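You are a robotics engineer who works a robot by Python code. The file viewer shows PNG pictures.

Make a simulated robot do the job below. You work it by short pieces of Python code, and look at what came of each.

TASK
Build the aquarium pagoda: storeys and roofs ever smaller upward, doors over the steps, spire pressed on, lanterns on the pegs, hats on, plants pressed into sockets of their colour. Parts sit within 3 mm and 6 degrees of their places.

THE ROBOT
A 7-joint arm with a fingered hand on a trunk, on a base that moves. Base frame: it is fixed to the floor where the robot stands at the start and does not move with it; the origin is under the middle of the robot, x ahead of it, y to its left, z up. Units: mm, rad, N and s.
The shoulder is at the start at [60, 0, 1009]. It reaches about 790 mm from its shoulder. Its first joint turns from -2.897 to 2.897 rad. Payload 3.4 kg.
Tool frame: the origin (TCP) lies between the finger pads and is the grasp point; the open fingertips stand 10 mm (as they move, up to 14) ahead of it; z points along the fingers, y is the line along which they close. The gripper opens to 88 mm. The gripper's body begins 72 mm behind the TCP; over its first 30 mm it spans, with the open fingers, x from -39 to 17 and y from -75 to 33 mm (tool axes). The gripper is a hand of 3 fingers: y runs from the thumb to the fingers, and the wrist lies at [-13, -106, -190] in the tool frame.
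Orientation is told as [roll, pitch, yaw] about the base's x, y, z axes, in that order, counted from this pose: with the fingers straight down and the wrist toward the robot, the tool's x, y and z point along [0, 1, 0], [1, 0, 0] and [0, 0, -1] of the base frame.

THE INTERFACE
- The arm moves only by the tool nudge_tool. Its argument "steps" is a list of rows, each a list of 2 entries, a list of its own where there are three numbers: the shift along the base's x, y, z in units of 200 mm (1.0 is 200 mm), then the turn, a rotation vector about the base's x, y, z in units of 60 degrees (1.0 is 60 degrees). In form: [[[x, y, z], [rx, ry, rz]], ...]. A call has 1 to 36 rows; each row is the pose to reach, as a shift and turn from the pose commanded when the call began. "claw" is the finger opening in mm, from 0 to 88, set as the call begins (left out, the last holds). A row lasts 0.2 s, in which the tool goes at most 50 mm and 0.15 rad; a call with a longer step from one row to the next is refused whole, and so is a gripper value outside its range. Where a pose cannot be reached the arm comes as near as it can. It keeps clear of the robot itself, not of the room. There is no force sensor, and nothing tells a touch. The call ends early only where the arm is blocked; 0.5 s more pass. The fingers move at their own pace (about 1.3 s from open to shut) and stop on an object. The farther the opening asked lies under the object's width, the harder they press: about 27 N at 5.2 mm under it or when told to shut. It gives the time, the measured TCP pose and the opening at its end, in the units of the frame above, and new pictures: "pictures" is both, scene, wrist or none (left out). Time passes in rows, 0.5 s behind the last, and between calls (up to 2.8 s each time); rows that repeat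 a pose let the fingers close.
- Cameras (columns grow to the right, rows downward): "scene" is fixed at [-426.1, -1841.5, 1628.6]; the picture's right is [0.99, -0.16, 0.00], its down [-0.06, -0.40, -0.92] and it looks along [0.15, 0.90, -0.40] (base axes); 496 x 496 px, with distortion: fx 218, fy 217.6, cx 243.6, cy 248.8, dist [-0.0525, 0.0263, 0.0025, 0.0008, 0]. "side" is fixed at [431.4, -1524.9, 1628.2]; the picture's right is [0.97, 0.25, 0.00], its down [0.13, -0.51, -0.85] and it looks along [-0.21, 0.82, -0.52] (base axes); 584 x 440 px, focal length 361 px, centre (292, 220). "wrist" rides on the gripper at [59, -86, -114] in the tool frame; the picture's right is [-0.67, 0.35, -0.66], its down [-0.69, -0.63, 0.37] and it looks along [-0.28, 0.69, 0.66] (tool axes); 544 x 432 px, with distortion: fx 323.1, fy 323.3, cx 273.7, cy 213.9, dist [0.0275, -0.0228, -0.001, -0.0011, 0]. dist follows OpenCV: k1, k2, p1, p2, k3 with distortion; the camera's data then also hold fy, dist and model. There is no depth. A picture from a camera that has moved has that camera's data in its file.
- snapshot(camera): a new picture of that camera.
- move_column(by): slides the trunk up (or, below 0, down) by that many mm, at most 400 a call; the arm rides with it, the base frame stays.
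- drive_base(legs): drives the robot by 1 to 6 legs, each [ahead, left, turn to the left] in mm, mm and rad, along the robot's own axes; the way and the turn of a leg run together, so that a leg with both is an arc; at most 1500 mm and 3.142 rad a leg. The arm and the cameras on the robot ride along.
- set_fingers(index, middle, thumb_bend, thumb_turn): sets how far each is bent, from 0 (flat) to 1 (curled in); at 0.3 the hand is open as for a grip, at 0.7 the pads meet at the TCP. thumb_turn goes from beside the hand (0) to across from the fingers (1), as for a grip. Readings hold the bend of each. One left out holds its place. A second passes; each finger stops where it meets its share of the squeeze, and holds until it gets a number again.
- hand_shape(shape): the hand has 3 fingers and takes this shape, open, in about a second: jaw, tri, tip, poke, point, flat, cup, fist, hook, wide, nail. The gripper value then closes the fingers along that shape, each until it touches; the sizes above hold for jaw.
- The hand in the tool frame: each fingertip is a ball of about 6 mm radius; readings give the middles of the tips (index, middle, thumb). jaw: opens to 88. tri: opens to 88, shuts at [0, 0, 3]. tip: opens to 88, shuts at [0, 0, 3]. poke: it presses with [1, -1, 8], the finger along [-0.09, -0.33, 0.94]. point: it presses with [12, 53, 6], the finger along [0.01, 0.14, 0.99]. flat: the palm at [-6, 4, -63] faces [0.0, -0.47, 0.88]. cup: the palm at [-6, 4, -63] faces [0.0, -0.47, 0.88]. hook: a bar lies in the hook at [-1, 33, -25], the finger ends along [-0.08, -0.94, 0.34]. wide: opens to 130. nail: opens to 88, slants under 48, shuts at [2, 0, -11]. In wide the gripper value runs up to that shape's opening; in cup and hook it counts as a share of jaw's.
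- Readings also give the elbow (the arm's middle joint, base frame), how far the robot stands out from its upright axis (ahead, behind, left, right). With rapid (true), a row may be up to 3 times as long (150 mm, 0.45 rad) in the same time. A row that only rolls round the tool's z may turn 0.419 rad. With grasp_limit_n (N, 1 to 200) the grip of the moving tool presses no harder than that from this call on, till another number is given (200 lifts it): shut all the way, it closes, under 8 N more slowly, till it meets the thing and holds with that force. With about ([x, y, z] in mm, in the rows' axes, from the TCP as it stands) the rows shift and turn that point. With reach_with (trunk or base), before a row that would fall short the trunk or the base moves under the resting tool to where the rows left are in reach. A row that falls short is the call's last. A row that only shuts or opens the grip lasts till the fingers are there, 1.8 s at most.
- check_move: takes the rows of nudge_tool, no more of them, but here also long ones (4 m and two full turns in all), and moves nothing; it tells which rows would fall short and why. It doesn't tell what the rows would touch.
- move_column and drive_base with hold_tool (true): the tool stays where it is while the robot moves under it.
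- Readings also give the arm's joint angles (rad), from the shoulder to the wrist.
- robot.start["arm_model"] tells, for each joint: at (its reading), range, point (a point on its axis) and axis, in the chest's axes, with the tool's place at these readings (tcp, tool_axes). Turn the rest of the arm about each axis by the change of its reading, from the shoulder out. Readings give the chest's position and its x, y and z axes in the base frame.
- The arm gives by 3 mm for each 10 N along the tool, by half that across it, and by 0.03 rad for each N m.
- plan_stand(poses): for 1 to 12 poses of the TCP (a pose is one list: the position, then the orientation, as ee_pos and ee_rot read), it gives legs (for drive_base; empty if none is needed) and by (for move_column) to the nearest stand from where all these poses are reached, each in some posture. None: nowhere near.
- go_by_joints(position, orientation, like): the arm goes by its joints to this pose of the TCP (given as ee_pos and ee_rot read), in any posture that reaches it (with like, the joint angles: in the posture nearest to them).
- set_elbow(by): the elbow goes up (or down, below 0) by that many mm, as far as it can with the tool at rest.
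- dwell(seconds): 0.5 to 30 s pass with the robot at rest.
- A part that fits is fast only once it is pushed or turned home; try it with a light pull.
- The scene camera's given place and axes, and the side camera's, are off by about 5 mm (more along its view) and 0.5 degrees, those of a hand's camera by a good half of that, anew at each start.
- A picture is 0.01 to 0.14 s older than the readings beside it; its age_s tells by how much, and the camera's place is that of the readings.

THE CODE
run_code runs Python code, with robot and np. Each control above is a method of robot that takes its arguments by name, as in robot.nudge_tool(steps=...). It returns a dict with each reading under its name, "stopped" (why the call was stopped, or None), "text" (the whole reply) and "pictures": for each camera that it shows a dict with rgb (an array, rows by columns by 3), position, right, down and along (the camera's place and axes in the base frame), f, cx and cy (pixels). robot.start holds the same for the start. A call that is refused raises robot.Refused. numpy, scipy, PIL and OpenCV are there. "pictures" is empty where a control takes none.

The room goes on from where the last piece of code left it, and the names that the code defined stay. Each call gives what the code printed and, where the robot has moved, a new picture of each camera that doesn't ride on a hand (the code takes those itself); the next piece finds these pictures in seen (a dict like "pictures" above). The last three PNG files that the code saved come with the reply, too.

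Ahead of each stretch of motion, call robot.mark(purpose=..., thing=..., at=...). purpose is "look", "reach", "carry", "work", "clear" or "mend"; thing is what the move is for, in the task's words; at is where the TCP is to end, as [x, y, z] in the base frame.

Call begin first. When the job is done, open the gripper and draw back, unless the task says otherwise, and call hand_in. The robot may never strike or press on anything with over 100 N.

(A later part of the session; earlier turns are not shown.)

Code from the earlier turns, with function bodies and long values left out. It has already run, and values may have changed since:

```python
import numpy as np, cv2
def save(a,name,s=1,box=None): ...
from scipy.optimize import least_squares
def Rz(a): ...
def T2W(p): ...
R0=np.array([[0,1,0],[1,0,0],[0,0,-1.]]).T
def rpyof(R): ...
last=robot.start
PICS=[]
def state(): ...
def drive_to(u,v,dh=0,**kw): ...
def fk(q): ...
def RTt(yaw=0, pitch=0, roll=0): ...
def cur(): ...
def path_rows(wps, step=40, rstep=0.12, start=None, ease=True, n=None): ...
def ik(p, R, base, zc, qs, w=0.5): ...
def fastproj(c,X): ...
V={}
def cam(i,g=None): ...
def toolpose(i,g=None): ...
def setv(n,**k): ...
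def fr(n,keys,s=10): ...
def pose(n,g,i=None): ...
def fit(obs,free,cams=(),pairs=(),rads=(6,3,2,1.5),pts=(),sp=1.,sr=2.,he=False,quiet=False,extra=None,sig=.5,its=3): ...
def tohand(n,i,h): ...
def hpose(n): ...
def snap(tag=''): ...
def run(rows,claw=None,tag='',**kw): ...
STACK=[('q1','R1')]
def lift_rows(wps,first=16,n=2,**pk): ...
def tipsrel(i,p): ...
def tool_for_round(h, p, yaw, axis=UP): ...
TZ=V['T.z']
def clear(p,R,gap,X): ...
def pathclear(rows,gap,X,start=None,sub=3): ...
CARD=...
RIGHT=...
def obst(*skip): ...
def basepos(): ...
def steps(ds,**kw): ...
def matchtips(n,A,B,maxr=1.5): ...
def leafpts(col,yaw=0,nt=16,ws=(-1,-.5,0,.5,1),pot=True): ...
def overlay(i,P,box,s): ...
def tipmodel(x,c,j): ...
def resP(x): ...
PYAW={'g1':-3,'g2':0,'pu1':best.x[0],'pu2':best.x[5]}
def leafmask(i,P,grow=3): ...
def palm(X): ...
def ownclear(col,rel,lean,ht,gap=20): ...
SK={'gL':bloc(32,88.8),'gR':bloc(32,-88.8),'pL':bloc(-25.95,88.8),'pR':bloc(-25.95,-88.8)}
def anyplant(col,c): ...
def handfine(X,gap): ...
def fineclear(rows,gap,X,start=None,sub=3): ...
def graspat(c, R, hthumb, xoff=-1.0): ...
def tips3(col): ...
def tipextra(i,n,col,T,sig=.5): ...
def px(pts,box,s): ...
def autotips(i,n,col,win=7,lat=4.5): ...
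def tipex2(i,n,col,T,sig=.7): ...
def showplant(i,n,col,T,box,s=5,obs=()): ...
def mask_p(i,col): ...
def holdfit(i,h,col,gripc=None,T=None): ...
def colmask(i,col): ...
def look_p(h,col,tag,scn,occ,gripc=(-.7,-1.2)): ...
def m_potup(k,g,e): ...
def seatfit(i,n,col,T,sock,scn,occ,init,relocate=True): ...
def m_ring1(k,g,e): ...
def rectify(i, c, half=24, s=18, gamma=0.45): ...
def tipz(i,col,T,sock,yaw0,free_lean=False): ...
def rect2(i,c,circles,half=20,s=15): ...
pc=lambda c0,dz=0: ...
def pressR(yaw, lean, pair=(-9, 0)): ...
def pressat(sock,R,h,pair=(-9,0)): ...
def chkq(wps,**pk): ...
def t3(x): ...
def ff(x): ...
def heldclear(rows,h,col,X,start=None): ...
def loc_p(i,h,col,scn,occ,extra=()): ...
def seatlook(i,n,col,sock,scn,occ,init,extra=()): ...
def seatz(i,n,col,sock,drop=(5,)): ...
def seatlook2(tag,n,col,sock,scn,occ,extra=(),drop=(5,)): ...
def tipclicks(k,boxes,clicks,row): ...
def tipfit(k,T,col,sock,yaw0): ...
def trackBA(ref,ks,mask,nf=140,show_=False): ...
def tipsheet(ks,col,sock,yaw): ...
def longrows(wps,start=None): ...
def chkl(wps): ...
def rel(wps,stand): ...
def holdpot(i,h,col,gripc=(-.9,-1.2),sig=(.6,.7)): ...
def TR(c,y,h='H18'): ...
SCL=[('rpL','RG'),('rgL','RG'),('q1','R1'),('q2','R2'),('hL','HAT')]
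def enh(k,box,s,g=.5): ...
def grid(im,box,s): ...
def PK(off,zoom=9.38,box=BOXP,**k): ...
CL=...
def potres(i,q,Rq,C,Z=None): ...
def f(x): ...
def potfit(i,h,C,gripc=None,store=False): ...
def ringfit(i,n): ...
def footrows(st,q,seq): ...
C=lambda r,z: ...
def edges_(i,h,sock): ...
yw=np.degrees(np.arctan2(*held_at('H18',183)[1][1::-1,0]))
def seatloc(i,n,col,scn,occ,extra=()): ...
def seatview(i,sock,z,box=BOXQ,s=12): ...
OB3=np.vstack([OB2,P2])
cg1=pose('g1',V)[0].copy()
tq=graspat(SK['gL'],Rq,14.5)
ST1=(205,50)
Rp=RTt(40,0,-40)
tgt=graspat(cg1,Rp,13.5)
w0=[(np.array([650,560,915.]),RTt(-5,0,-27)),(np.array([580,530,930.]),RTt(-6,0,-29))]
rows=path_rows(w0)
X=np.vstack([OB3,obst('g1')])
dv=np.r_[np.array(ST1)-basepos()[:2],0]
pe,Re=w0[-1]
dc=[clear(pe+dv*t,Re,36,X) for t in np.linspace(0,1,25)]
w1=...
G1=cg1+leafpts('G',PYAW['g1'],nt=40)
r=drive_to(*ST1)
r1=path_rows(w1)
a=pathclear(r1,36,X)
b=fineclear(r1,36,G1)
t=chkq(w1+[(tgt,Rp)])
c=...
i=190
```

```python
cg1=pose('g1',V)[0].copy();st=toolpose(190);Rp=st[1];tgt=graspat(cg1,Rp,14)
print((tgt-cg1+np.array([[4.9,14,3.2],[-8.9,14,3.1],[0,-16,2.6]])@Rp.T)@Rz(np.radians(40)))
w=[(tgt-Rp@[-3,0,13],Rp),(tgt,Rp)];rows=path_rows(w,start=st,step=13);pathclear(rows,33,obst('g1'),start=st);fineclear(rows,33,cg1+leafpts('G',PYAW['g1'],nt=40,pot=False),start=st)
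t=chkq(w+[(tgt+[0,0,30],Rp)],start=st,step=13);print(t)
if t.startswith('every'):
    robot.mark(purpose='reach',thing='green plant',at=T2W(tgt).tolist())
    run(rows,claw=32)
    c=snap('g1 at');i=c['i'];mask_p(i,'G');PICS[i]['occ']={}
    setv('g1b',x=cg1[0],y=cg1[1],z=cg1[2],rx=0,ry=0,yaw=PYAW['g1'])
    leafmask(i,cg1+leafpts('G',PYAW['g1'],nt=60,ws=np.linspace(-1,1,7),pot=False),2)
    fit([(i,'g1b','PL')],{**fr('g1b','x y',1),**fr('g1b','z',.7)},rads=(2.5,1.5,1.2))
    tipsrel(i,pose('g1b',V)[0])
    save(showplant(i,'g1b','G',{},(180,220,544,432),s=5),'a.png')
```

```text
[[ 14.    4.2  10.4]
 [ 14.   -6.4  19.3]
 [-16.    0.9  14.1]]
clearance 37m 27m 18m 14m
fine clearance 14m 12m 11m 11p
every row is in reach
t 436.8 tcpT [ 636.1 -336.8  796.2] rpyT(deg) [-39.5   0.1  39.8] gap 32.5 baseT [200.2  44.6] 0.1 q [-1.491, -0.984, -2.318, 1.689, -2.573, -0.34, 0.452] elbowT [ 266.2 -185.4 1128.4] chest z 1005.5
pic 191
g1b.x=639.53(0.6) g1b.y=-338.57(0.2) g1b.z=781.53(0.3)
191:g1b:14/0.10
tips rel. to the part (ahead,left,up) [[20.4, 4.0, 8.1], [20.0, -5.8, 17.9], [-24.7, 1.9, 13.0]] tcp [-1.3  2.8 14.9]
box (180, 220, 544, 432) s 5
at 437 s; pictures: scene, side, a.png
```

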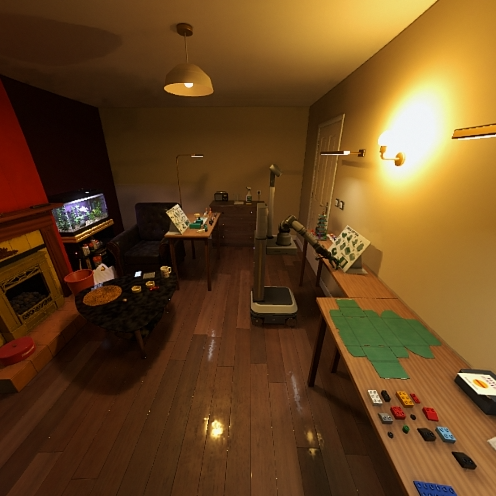

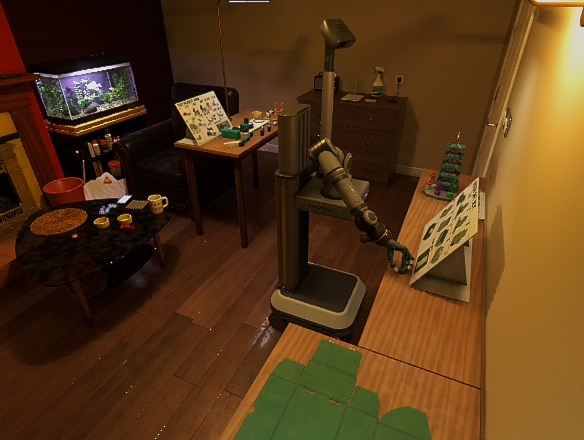

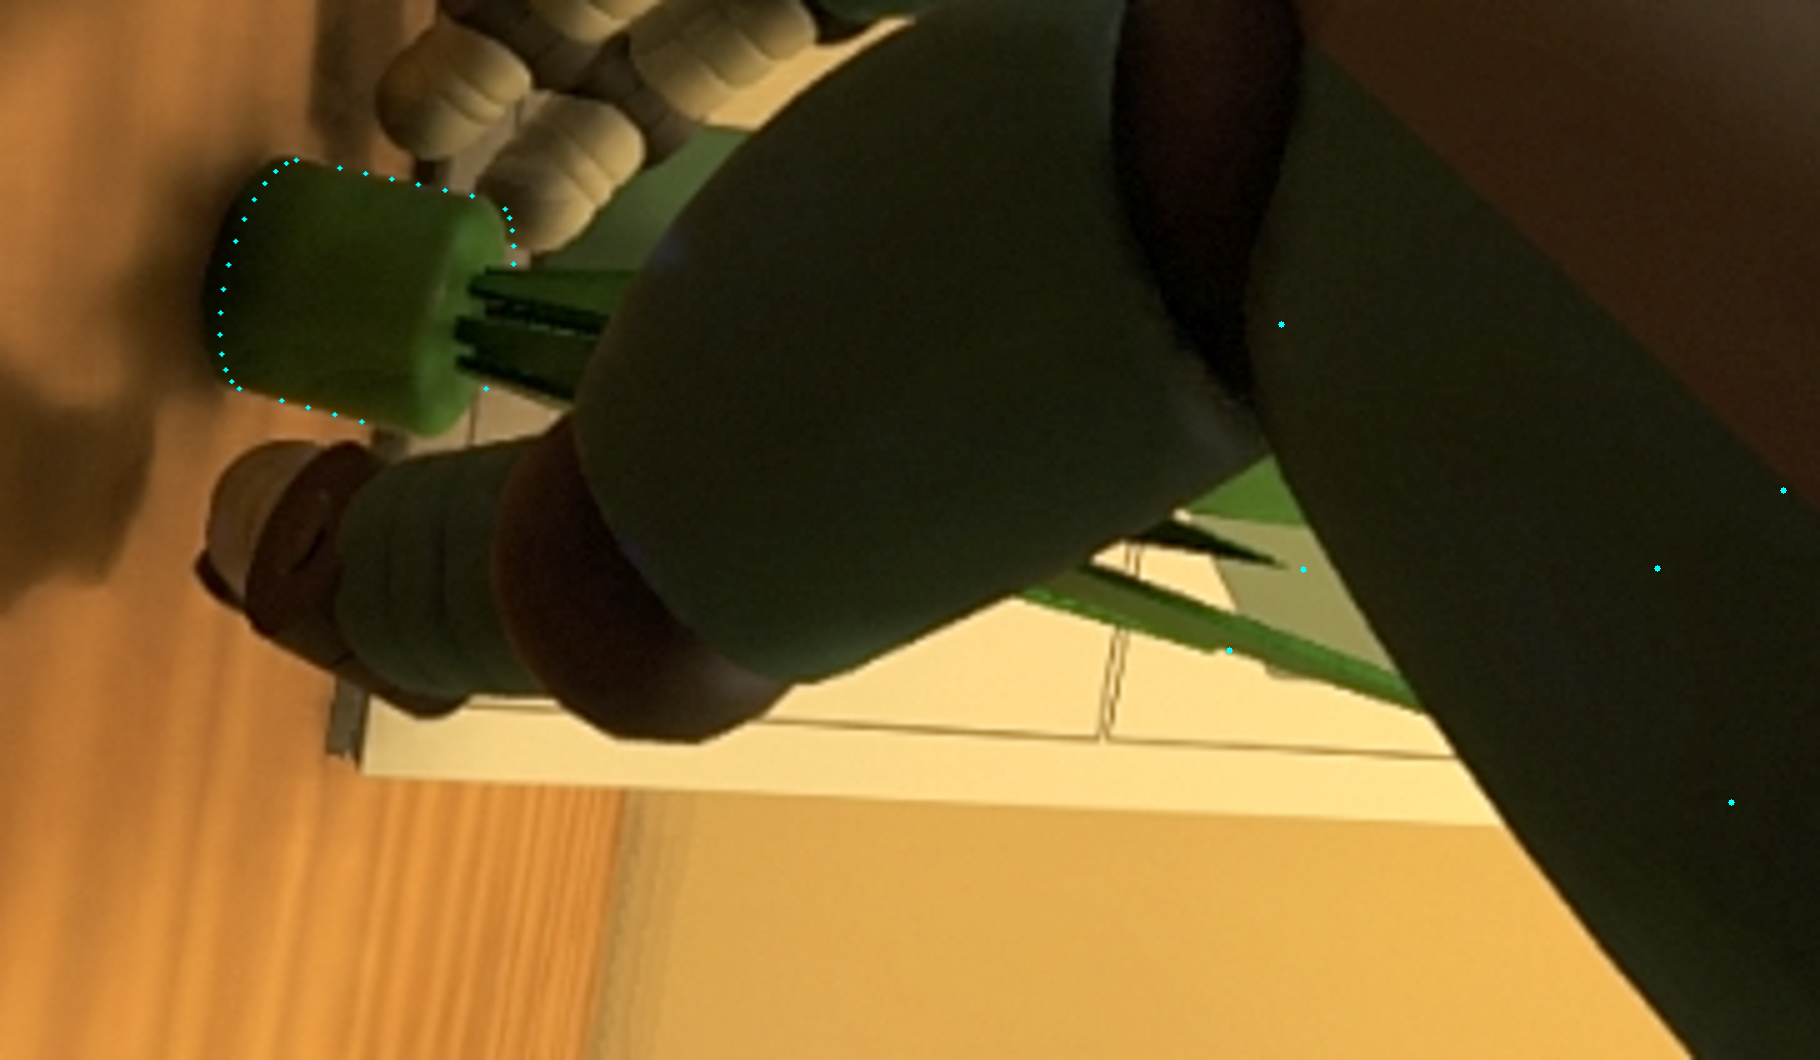

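```python
i=191;u=fastproj(cam(i),pose('g1b',V)[0]+tips3('G')@Rz(np.radians(PYAW['g1'])).T);print(u)
cl=px([(1288,567),(1216,651)],(180,220),5);T={int(np.argmin(np.linalg.norm(u-c_,axis=1))):c_ for c_ in cl};print(T)
V['g1b.z']-=1.5
f=tipex2(i,'g1b','G',T,.6)
fit([(i,'g1b','PL')],{**fr('g1b','x y',1),**fr('g1b','z',1),**fr('g1b','yaw',2)},rads=(2.5,1.5,1.2),extra=f);print(f(V)*.6)
tipsrel(i,pose('g1b',V)[0]);TG=sorted(T)
save(showplant(i,'g1b','G',T,(200,230,480,380),s=6),'a.png')
```

```text
[[511.1 333.3]
 [435.8 284.3]
 [536.2 317.7]
 [440.1 333.4]
 [525.9 380. ]
 [425.4 349.6]]
{3: array([437.1, 332.9]), 5: array([422.7, 349.7])}
g1b.x=638.44(0.2) g1b.y=-338.27(0.1) g1b.z=780.39(0.1) g1b.yaw=-3.19(0.6)
191:g1b:31/0.37
[-0.  -0.3  0.1 -0.5]
tips rel. to the part (ahead,left,up) [[21.1, 3.0, 9.2], [20.7, -6.7, 19.1], [-24.0, 1.0, 14.1]] tcp [-0.6  1.9 16. ]
box (200, 230, 480, 380) s 6
at 437 s; pictures: a.png
```

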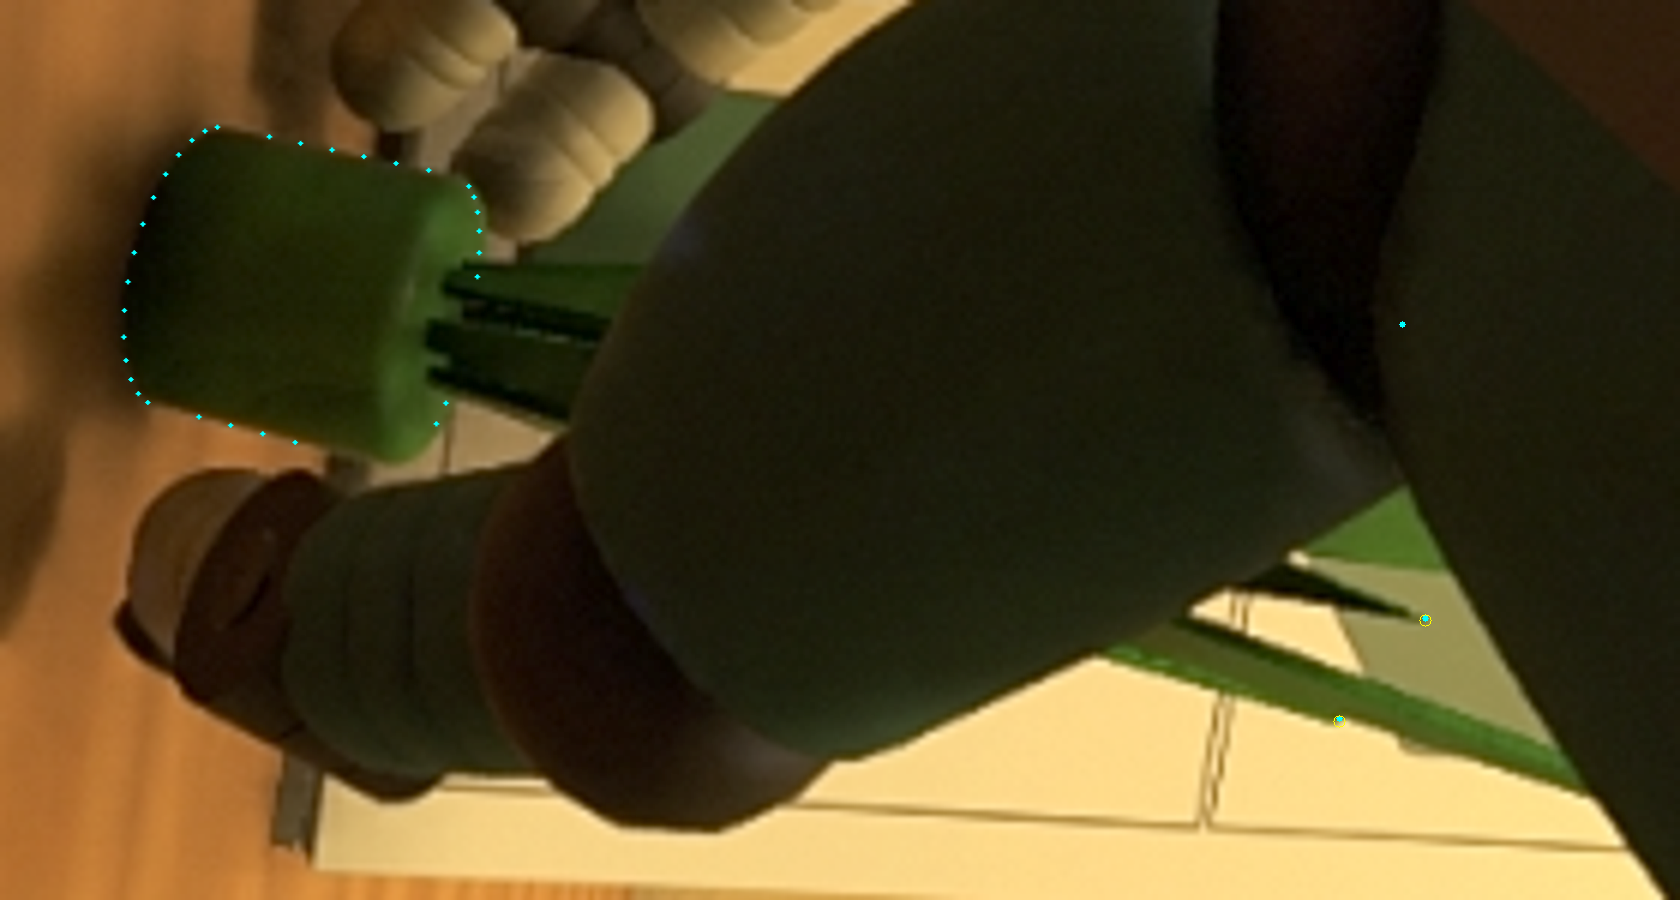

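```python
d=Rz(np.radians(40))@np.array([.9,.5,.2])
steps([d]*5,claw=14,grasp_limit_n=2)
c=snap('g1 closed');i1=c['i'];V['g1b.z']+=0;tohand('g1b',191,'H19')
p,R=cur()
robot.mark(purpose='carry',thing='green plant',at=T2W(tq).tolist())
run(lift_rows([(p+[-22,22,42],R)],first=14,n=2,step=18))
c=snap('g1 lifted');i=c['i']
save(np.vstack([np.array(overlay(k,np.zeros((0,3))+1,(200,230,480,380),6)) if False else enh(k,(200,230,480,380),6,.6) for k in(i1,i)]),'a.png')
```

```text
t 438.0 tcpT [ 636.3 -336.9  796.2] rpyT(deg) [-39.5   0.2  39.8] gap 16.9 baseT [200.2  44.6] 0.1 q [-1.489, -0.986, -2.318, 1.689, -2.571, -0.337, 0.45] elbowT [ 266.2 -185.4 1128.4] chest z 1005.5
[[4.6, 12.8, 3.8], [-9.2, 14.1, 3.1], [-0.3, -16.6, 2.4]]
pic 192
t 439.7 tcpT [ 614.1 -314.2  839.2] rpyT(deg) [-39.6   0.2  39.8] gap 17.2 baseT [200.2  44.6] 0.1 q [-1.361, -0.813, -2.229, 1.862, -2.513, -0.353, 0.461] elbowT [ 241.7 -158.6 1166. ] chest z 1005.5
pic 193
at 440 s; pictures: scene, side, a.png
```

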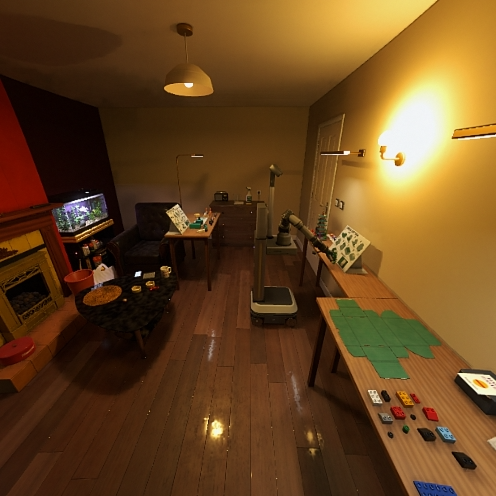

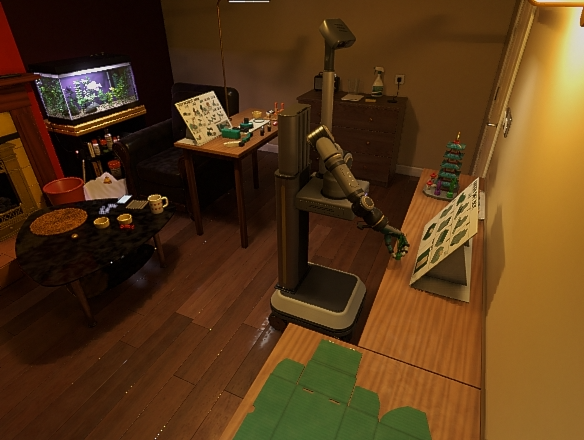

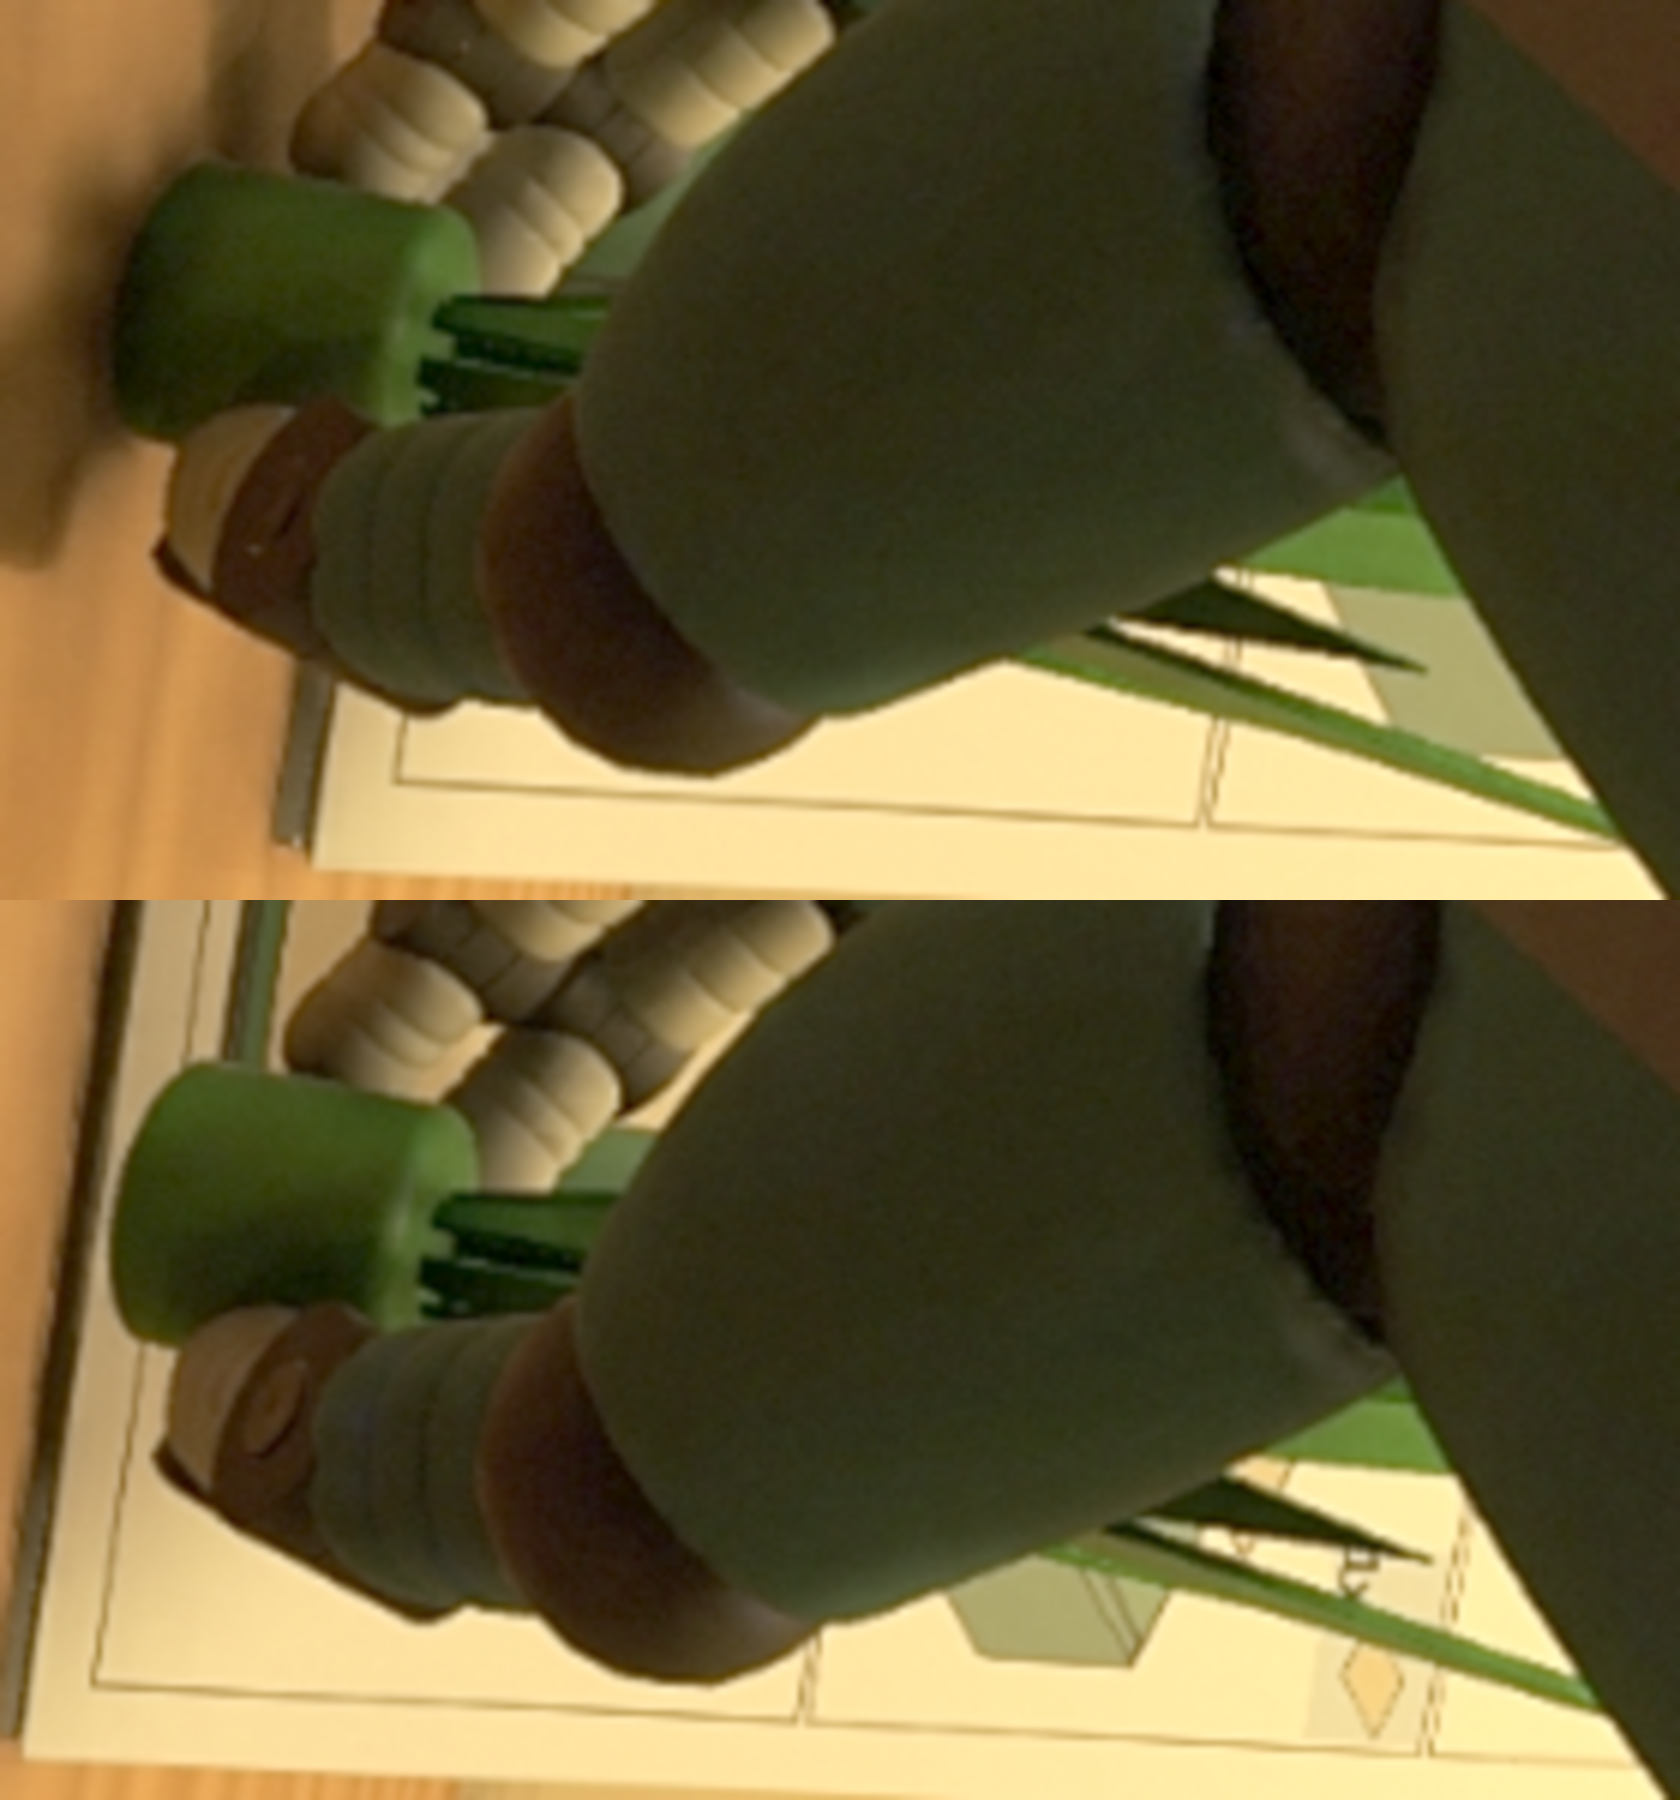

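```python
BOXG=(200,230,480,380)
def potfit2(i,h,C,T,col='G',store=True,r0=15.7):
    ft=np.array(PICS[i]['read']['fingertips']);keys=[h+'.'+s for s in('x','y','z','rx','ry','yaw')];tp_,Rt=toolpose(i);B=tp_+ft@Rt.T;x0=np.array([V[k] for k in keys])
    js=sorted(T);U=np.array([T[j] for j in js]).reshape(-1,2)
    def f(x):
        G=dict(V);G.update(zip(keys,x));q,Rq=pose(h,G,i);b=(B-q)@Rq
        t=(fastproj(cam(i),q+tips3(col)[js]@Rq.T)-U).ravel()/.6 if js else []
        return np.r_[potres(i,q,Rq,C)/.4,t,(np.hypot(b[:,0],b[:,1])-r0)/.6,(x[5]-x0[5])/2]
    r=least_squares(f,x0);Cv=np.linalg.inv(r.jac.T@r.jac)
    G=dict(V);G.update(zip(keys,r.x));q,Rq=pose(h,G,i);b=(B-q)@Rq
    print(i,r.x.round(1),np.sqrt(np.diag(Cv)).round(1),'rms %.2f'%np.sqrt(np.mean((r.fun[:-4]*.4)**2)),'pos',q.round(1),'lean',np.degrees(Rq[:2,2]).round(1),'ball r',np.hypot(b[:,0],b[:,1]).round(1),'h',b[:,2].round(1))
    if store: V.update(zip(keys,map(float,r.x)))
print([round(V['H19.'+s],1) for s in('x','y','z','rx','ry','yaw')])
CL[192]=PK((0,0),6,BOXG,b=[(113,350),(126,260),(160,192),(122,410)],n=[(380,350),(393,280),(415,225)],f=[(480,285),(473,232)],s=[(240,166),(420,202)])
CL[193]=PK((0,900),6,BOXG,b=[(110,1250),(122,1160),(158,1090),(120,1312)],n=[(378,1250),(390,1180),(412,1125)],f=[(481,1185),(473,1130)],s=[(240,1064),(420,1100)])
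potfit2(192,'H19',CL[192],{3:px([(1433,671)],BOXG,6)[0]})
potfit2(193,'H19',CL[193],{3:px([(1438,661)],BOXG,6)[0]})
RIGHT.pop('g1',None)
def TR(c,y,h='H19'): return tool_for_round(h,np.array(c,float),y)
ST2=(205,430)
w=[TR((600,-200,862),24),TR((615,-40,880),2),TR((570,190,890),-16)]
rows=path_rows(w,step=36);X=np.vstack([OB3,CARD]);pathclear(rows,18,X);heldclear(rows,'H19','G',X)
dv=np.r_[np.array(ST2)-basepos()[:2],0];pe,Re=w[-1]
print('drive',min(clear(pe+dv*t,Re,18,X) for t in np.linspace(0,1,25)))
w2=[TR((700,590,870),-19),TR((762,545,838),-20),TR(SK['gL']+[-1,9,22],-20)]
rows2=path_rows(w2,start=(pe+dv,Re),step=32);pathclear(rows2,18,X,start=(pe+dv,Re));heldclear(rows2,'H19','G',X,start=(pe+dv,Re))
print(chkq(w+rel(w2+[TR(SK['gL'],-20),(TR(SK['gL'],-20)[0]+[0,0,10],RTt(-20,8,-37))],ST2)))
```

```text
[0.7, 8.7, -13.6, 39.6, -0.1, -43.1]
192 [ -1.4   7.2 -14.2  37.3  -0.7 -39.2] [0.2 0.2 0.2 0.5 0.5 1.7] rms 0.52 pos [ 638. -341.  781.] lean [-1.9  1.4] ball r [14.9 17.  15.1] h [ 9.7 18.6 14.1]
193 [ -1.8   7.5 -13.7  36.7  -0.2 -37.1] [0.2 0.2 0.2 0.5 0.5 1.8] rms 0.44 pos [ 615.6 -318.2  823.5] lean [-1.8  2.3] ball r [14.6 17.5 16.1] h [ 9.4 18.5 14.4]
clearance 62m 70m 80m 87m 88i 84i 79i 76i 75i 75i 80i 97m 117m 143m 135b 128b
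held clearance 65 74 84 91 95 94 92 90 91 92 95 106 126 152 172 164
drive (np.float64(53.04714192765023), 'body')
clearance 107m 92m 78m 65m 62m 60m 58m 45t 30t 24t
held clearance 119 105 89 76 69 63 56 47 37 35
every row is in reach
at 440 s; pictures: scene, side
```

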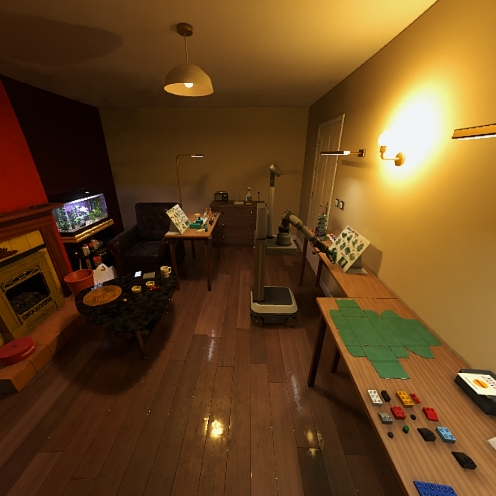

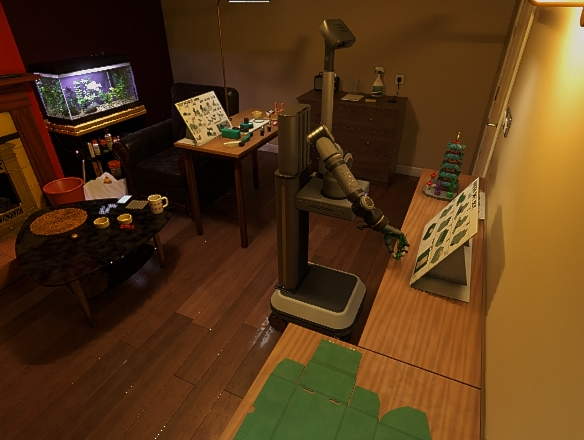

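```python
robot.mark(purpose='carry',thing='green plant',at=T2W(TR(SK['gL']+[0,0,4],-20)[0]).tolist())
t=chkq(w,step=36);print(t)
if t.startswith('every'):
    run(rows)
    r=drive_to(*ST2);state();print(r['stopped'])
    c=snap('g1 at pagoda');i=c['i'];mask_p(i,'G');PICS[i]['mask']=PICS[i]['handmask'].copy()
    P2L=SK['pL']+[0,0,.6]+leafpts('P',yw,nt=60,ws=np.linspace(-1,1,7),pot=False)
    loc_p(i,'H19','G',SCL,[('p2s','PU')]+list(STACK),[P2L])
    save(showplant(i,'H19','G',{},(100,60,544,432),s=3,obs=SCL),'a.png');save(enh(i,BOXG,6,.6),'b.png')
```

```text
every row is in reach
t 443.4 tcpT [574.2 190.  905.5] rpyT(deg) [-36.9   0.5 -15.9] gap 15.4 baseT [200.2  44.6] 0.1 q [-2.861, -0.979, -1.688, 1.998, -1.539, 1.977, 1.627] elbowT [ 477.9   17.5 1148.5] chest z 1007.2
t 445.8 tcpT [577.3 573.9 906.9] rpyT(deg) [-36.8   0.4 -15.6] gap 15.4 baseT [204.1 426.1] 0.1 q [-2.855, -0.976, -1.684, 2.0, -1.538, 1.977, 1.623] elbowT [ 481.   401.  1152.1] chest z 1007.3
None
pic 194
loc [117, 118, 117, 117] [ 1.2 -0.9 -0.8  0.3 -4.2 -2.1] 3.3s
box (100, 60, 544, 432) s 3
at 446 s; pictures: scene, side, a.png, b.png
```

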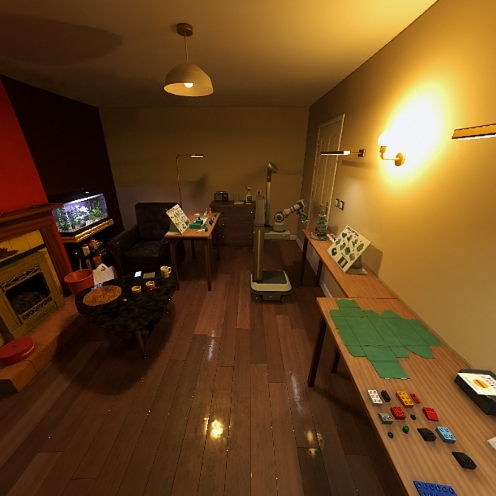

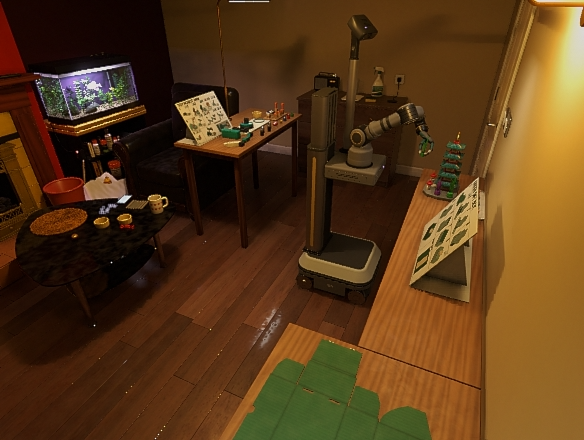

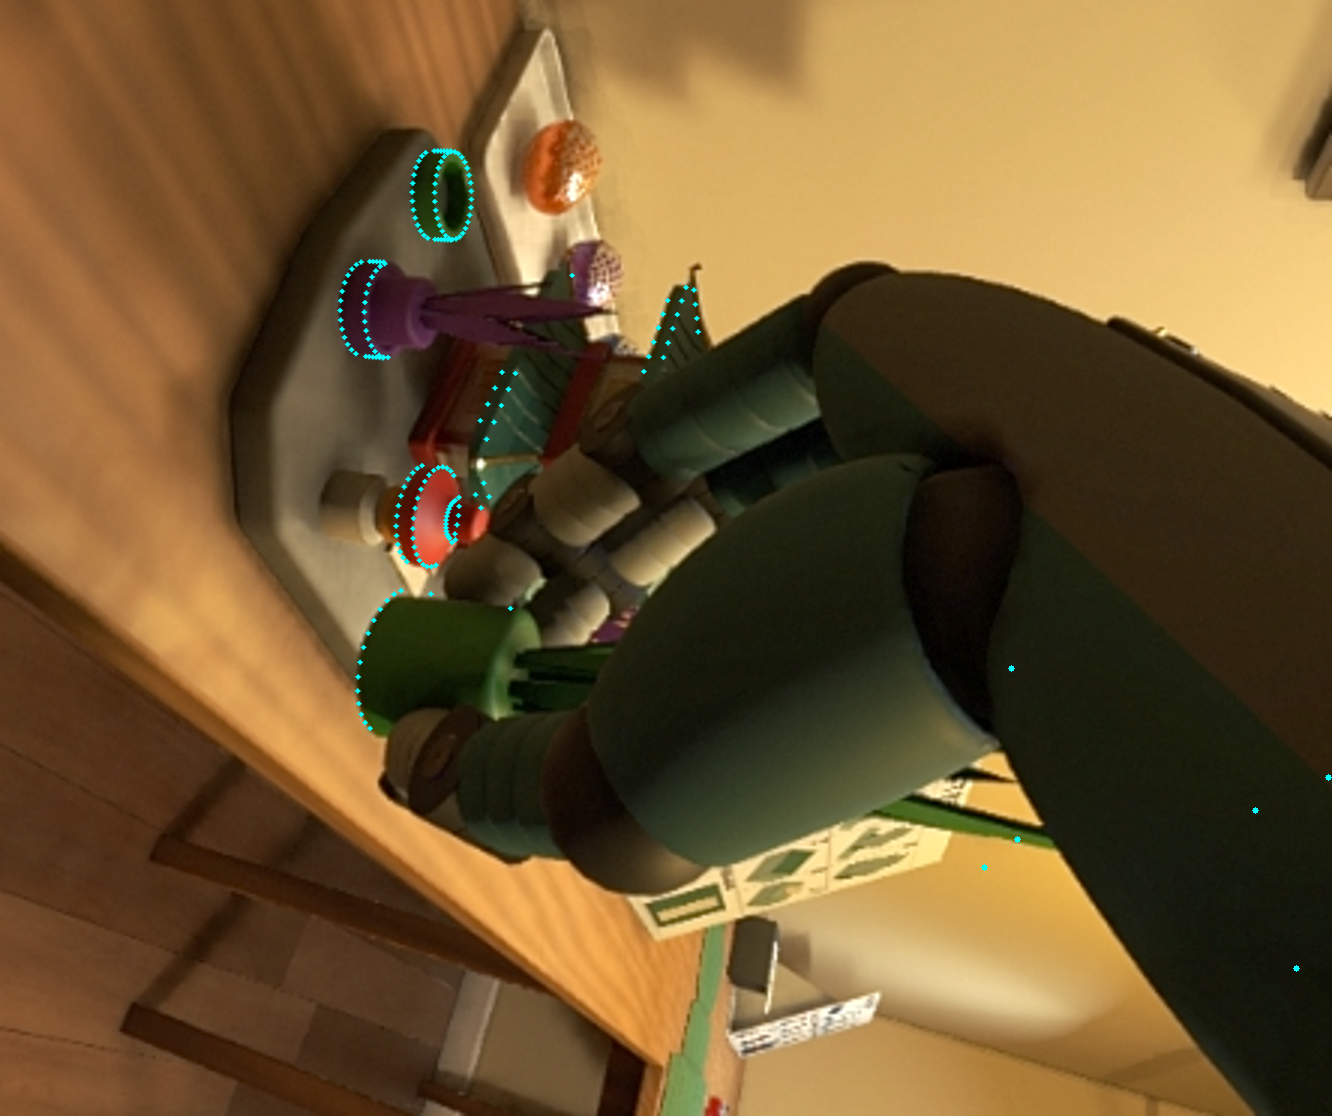

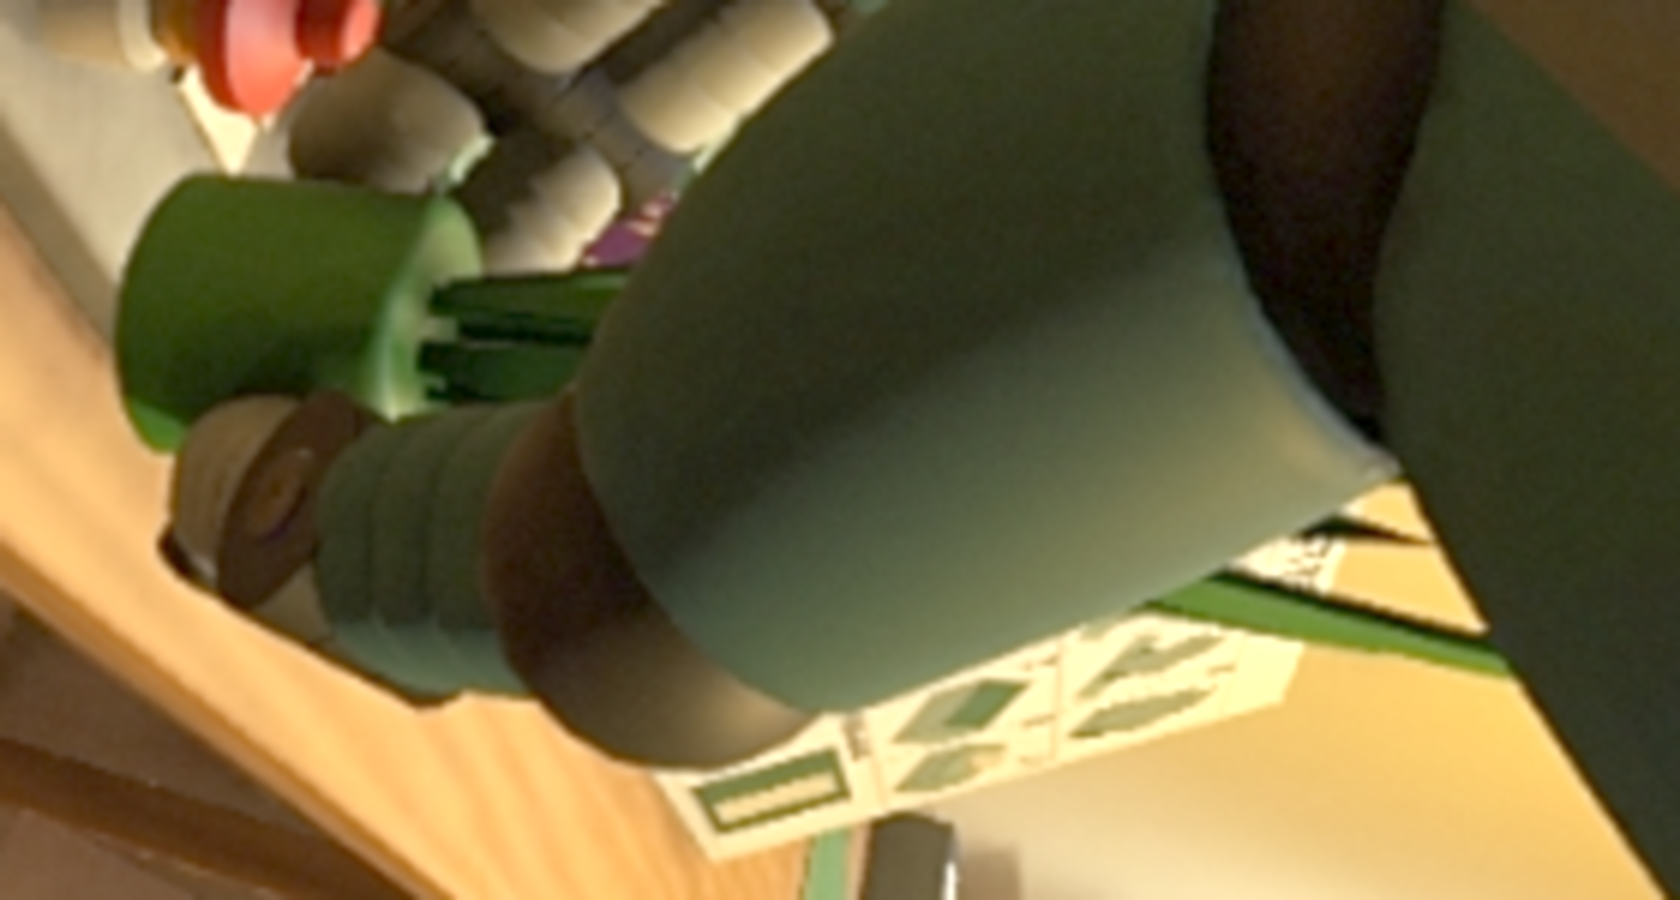

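```python
CL[194]=PK((0,0),6,BOXG,b=[(115,340),(124,265),(160,195),(130,425)],n=[(372,350),(390,275),(415,215)],f=[(483,265),(472,220)],s=[(230,175),(415,195)])
potfit2(194,'H19',CL[194],{3:px([(1438,542)],BOXG,6)[0]})
st=toolpose(194)
q_,Rq_=hpose('H19');L=q_+leafpts('G',0,nt=40,pot=False)@Rq_.T;L=L[leafpts('G',0,nt=40,pot=False)[:,2]>30]
print({k:round(v.min(),1) for k,v in handfine(L@R0,17).items()})
for y in(-25,-20,-15):
    pt,Rt_=TR(SK['gL']+[0,0,4],y);print(y,np.degrees(rpyof(Rt_)).round(1),clear(pt,Rt_,30,OB3))
w2=[TR((700,590,870),-19),TR((762,545,838),-20),TR(SK['gL']+[-1,9,22],-20)]
rows2=path_rows(w2,start=st,step=32);pathclear(rows2,18,X,start=st);heldclear(rows2,'H19','G',X,start=st)
pe=TR(SK['gL'],-20)[0]
print(chkq(w2+[TR(SK['gL'],-20),(pe+[0,0,5],RTt(-20,-5,-44)),(pe+[0,0,10],RTt(-20,10,-37)),(pe+[0,0,10],RTt(-20,0,-30))],start=st))
b=basepos();qq=np.array(last['joint angles'])
for pw_,Rw_ in w2+[TR(SK['gL'],-20)]:
    qq,e=ik(pw_,Rw_,(b[0],b[1],0),1007,qq,w=2);print(qq.round(2),round(e,1),(fk(qq)[2][[3,5]]+[b[0],b[1],1007]).round())
```

```text
194 [ -1.7   6.1 -14.8  32.7   2.4 -38.6] [0.2 0.2 0.2 0.5 0.5 1.7] rms 0.34 pos [574.9 569.  891.3] lean [3.5 3.3] ball r [14.9 16.4 15.7] h [ 9.5 18.7 13. ]
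{'idx': np.float64(13.7), 'mid': np.float64(6.1), 'thb': np.float64(9.9), 'rear': np.float64(49.5), 'cam': np.float64(112.4), 'palm': np.float64(2.3), 'wr': np.float64(34.7)}
-25 [-32.7  -2.3 -24.3] (np.float64(14.586479158830528), 'mid')
-20 [-32.7  -2.3 -19.3] (np.float64(16.830043539865773), 'thb')
-15 [-32.7  -2.3 -14.3] (np.float64(14.659743040424313), 'thb')
clearance 107m 92m 79m 66m 63m 61m 58m 46t 29t 23t
held clearance 116 104 89 76 69 63 56 47 38 35
would fall short: row 1, 2, 3, 4, 5, 6, 10, 11, 12 (row 1: joint 1, 6 at its end (1 is at the shoulder); short
[-2.9 -1.4 -1.6  1.7 -2.1  2.   1.4] 26.3 [[ 519.  388. 1062.]
 [ 613.  686. 1052.]]
[-2.9 -1.5 -1.6  1.4 -2.2  1.9  1.2] 14.1 [[ 523.  386. 1032.]
 [ 679.  657. 1018.]]
[-2.8 -1.5 -1.7  1.4 -2.2  1.8  1.2] 0.0 [[ 521.  372. 1030.]
 [ 692.  632. 1000.]]
[-2.8 -1.5 -1.8  1.5 -2.2  1.8  1.2] 0.0 [[ 520.  367. 1028.]
 [ 693.  623.  978.]]
at 446 s; pictures: scene, side
```

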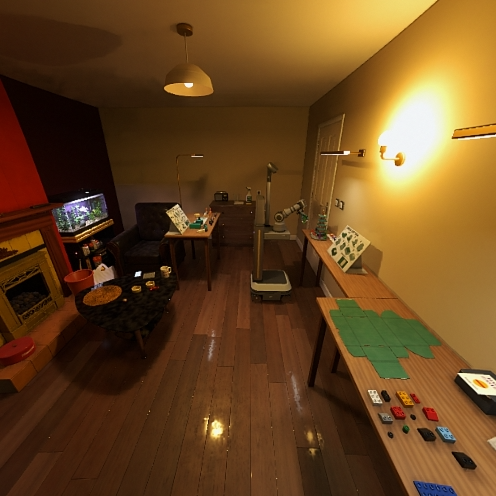

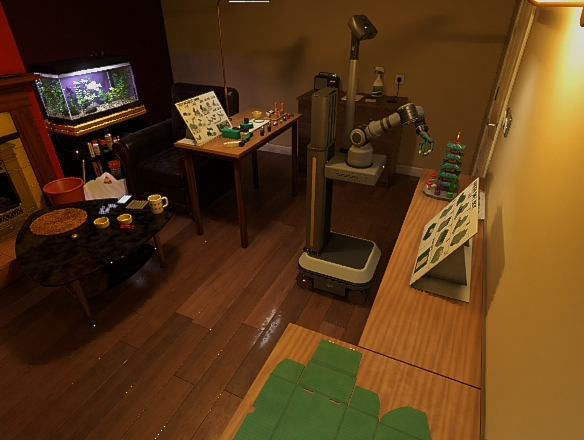

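```python
p,R=cur()
for S in((204,540),(195,600),(185,680)):
    qq=np.array(last['joint angles']);b=basepos()
    for t in np.linspace(0,1,8)[1:]:
        bb=b[:2]+(np.array(S)-b[:2])*t;qq,e=ik(p,R,(bb[0],bb[1],0),1007,qq,w=2)
    print(S,'after drive',qq.round(2),round(e,1))
    prev=(p,R)
    for pw_,Rw_ in w2+[TR(SK['gL'],-20)]:
        for t in(.5,1): qq,e=ik(prev[0]+(pw_-prev[0])*t,Rw_,(S[0],S[1],0),1007,qq,w=2)
        prev=(pw_,Rw_)
    print('   at socket',qq.round(2),round(e,1),(fk(qq)[2][[3,5]]+[S[0],S[1],1007]).round().tolist())
    print('  ',chkq(rel([(p,R)]+w2+[TR(SK['gL'],-20),(pe+[0,0,5],RTt(-20,-5,-44)),(pe+[0,0,10],RTt(-20,10,-37)),(pe+[0,0,10],RTt(-20,0,-30))],S)))
```

```text
(204, 540) after drive [-2.3 -0.9 -1.5  2.3 -1.6  1.9  1.5] 0.0
   at socket [-2.5 -1.2 -2.   1.7 -2.   1.5  1.2] 0.0 [[483.0, 419.0, 1089.0], [693.0, 623.0, 978.0]]
   every row is in reach
(195, 600) after drive [-2.1 -1.  -1.4  2.4 -1.7  1.8  1.4] 0.0
   at socket [-2.4 -1.2 -1.9  1.6 -2.1  1.4  1.1] 0.0 [[456.0, 446.0, 1081.0], [693.0, 623.0, 978.0]]
   every row is in reach
(185, 680) after drive [-1.7 -1.  -1.4  2.4 -1.9  1.6  1.1] 0.0
   at socket [-2.2 -1.3 -1.9  1.6 -2.2  1.3  1. ] 0.0 [[422.0, 494.0, 1066.0], [693.0, 623.0, 978.0]]
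   every row is in reach
at 446 s; pictures: scene, side
```

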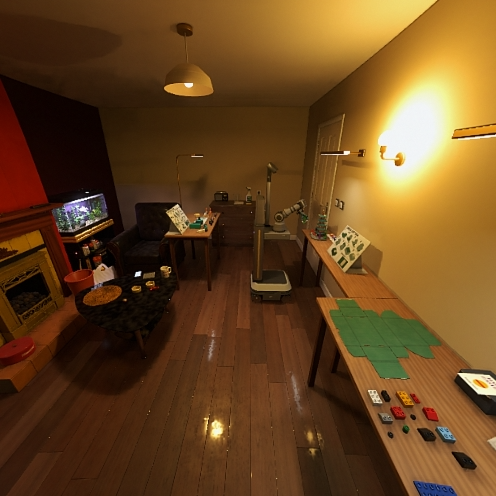

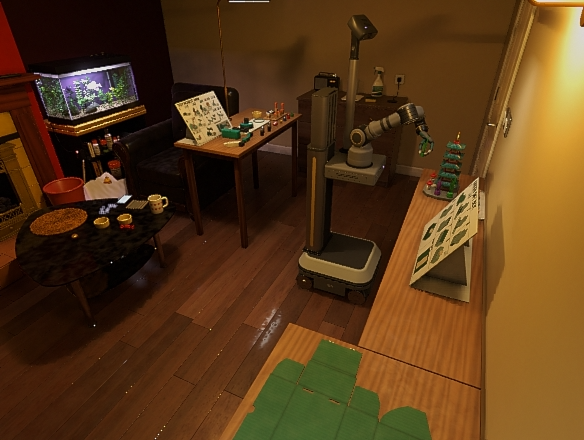

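```python
robot.mark(purpose='carry',thing='green plant',at=T2W(TR(SK['gL']+[0,0,4],-20)[0]).tolist())
r=drive_to(198,600,hold_tool=True);state();print(r['stopped'])
c=snap('g1 stand');i=c['i'];mask_p(i,'G');loc_p(i,'H19','G',SCL,[('p2s','PU')]+list(STACK),[P2L])
save(enh(i,BOXG,6,.6),'b.png')
st=toolpose(i);print(chkq(w2+[TR(SK['gL'],-20),(pe+[0,0,5],RTt(-20,-5,-44)),(pe+[0,0,10],RTt(-20,10,-37))],start=st))
```

```text
t 449.8 tcpT [577.5 568.2 907.6] rpyT(deg) [-36.9   0.3 -16.2] gap 15.4 baseT [195.7 603.9] -0.3 q [-2.037, -0.958, -1.435, 2.407, -1.73, 1.766, 1.36] elbowT [ 383.8  424.1 1160.1] chest z 1007.1
None
pic 195
loc [122, 123, 123, 122] [ 1.1 -1.1 -1.2 -0.7 -4.5 -3.3] 2.5s
every row is in reach
at 450 s; pictures: scene, side, b.png
```

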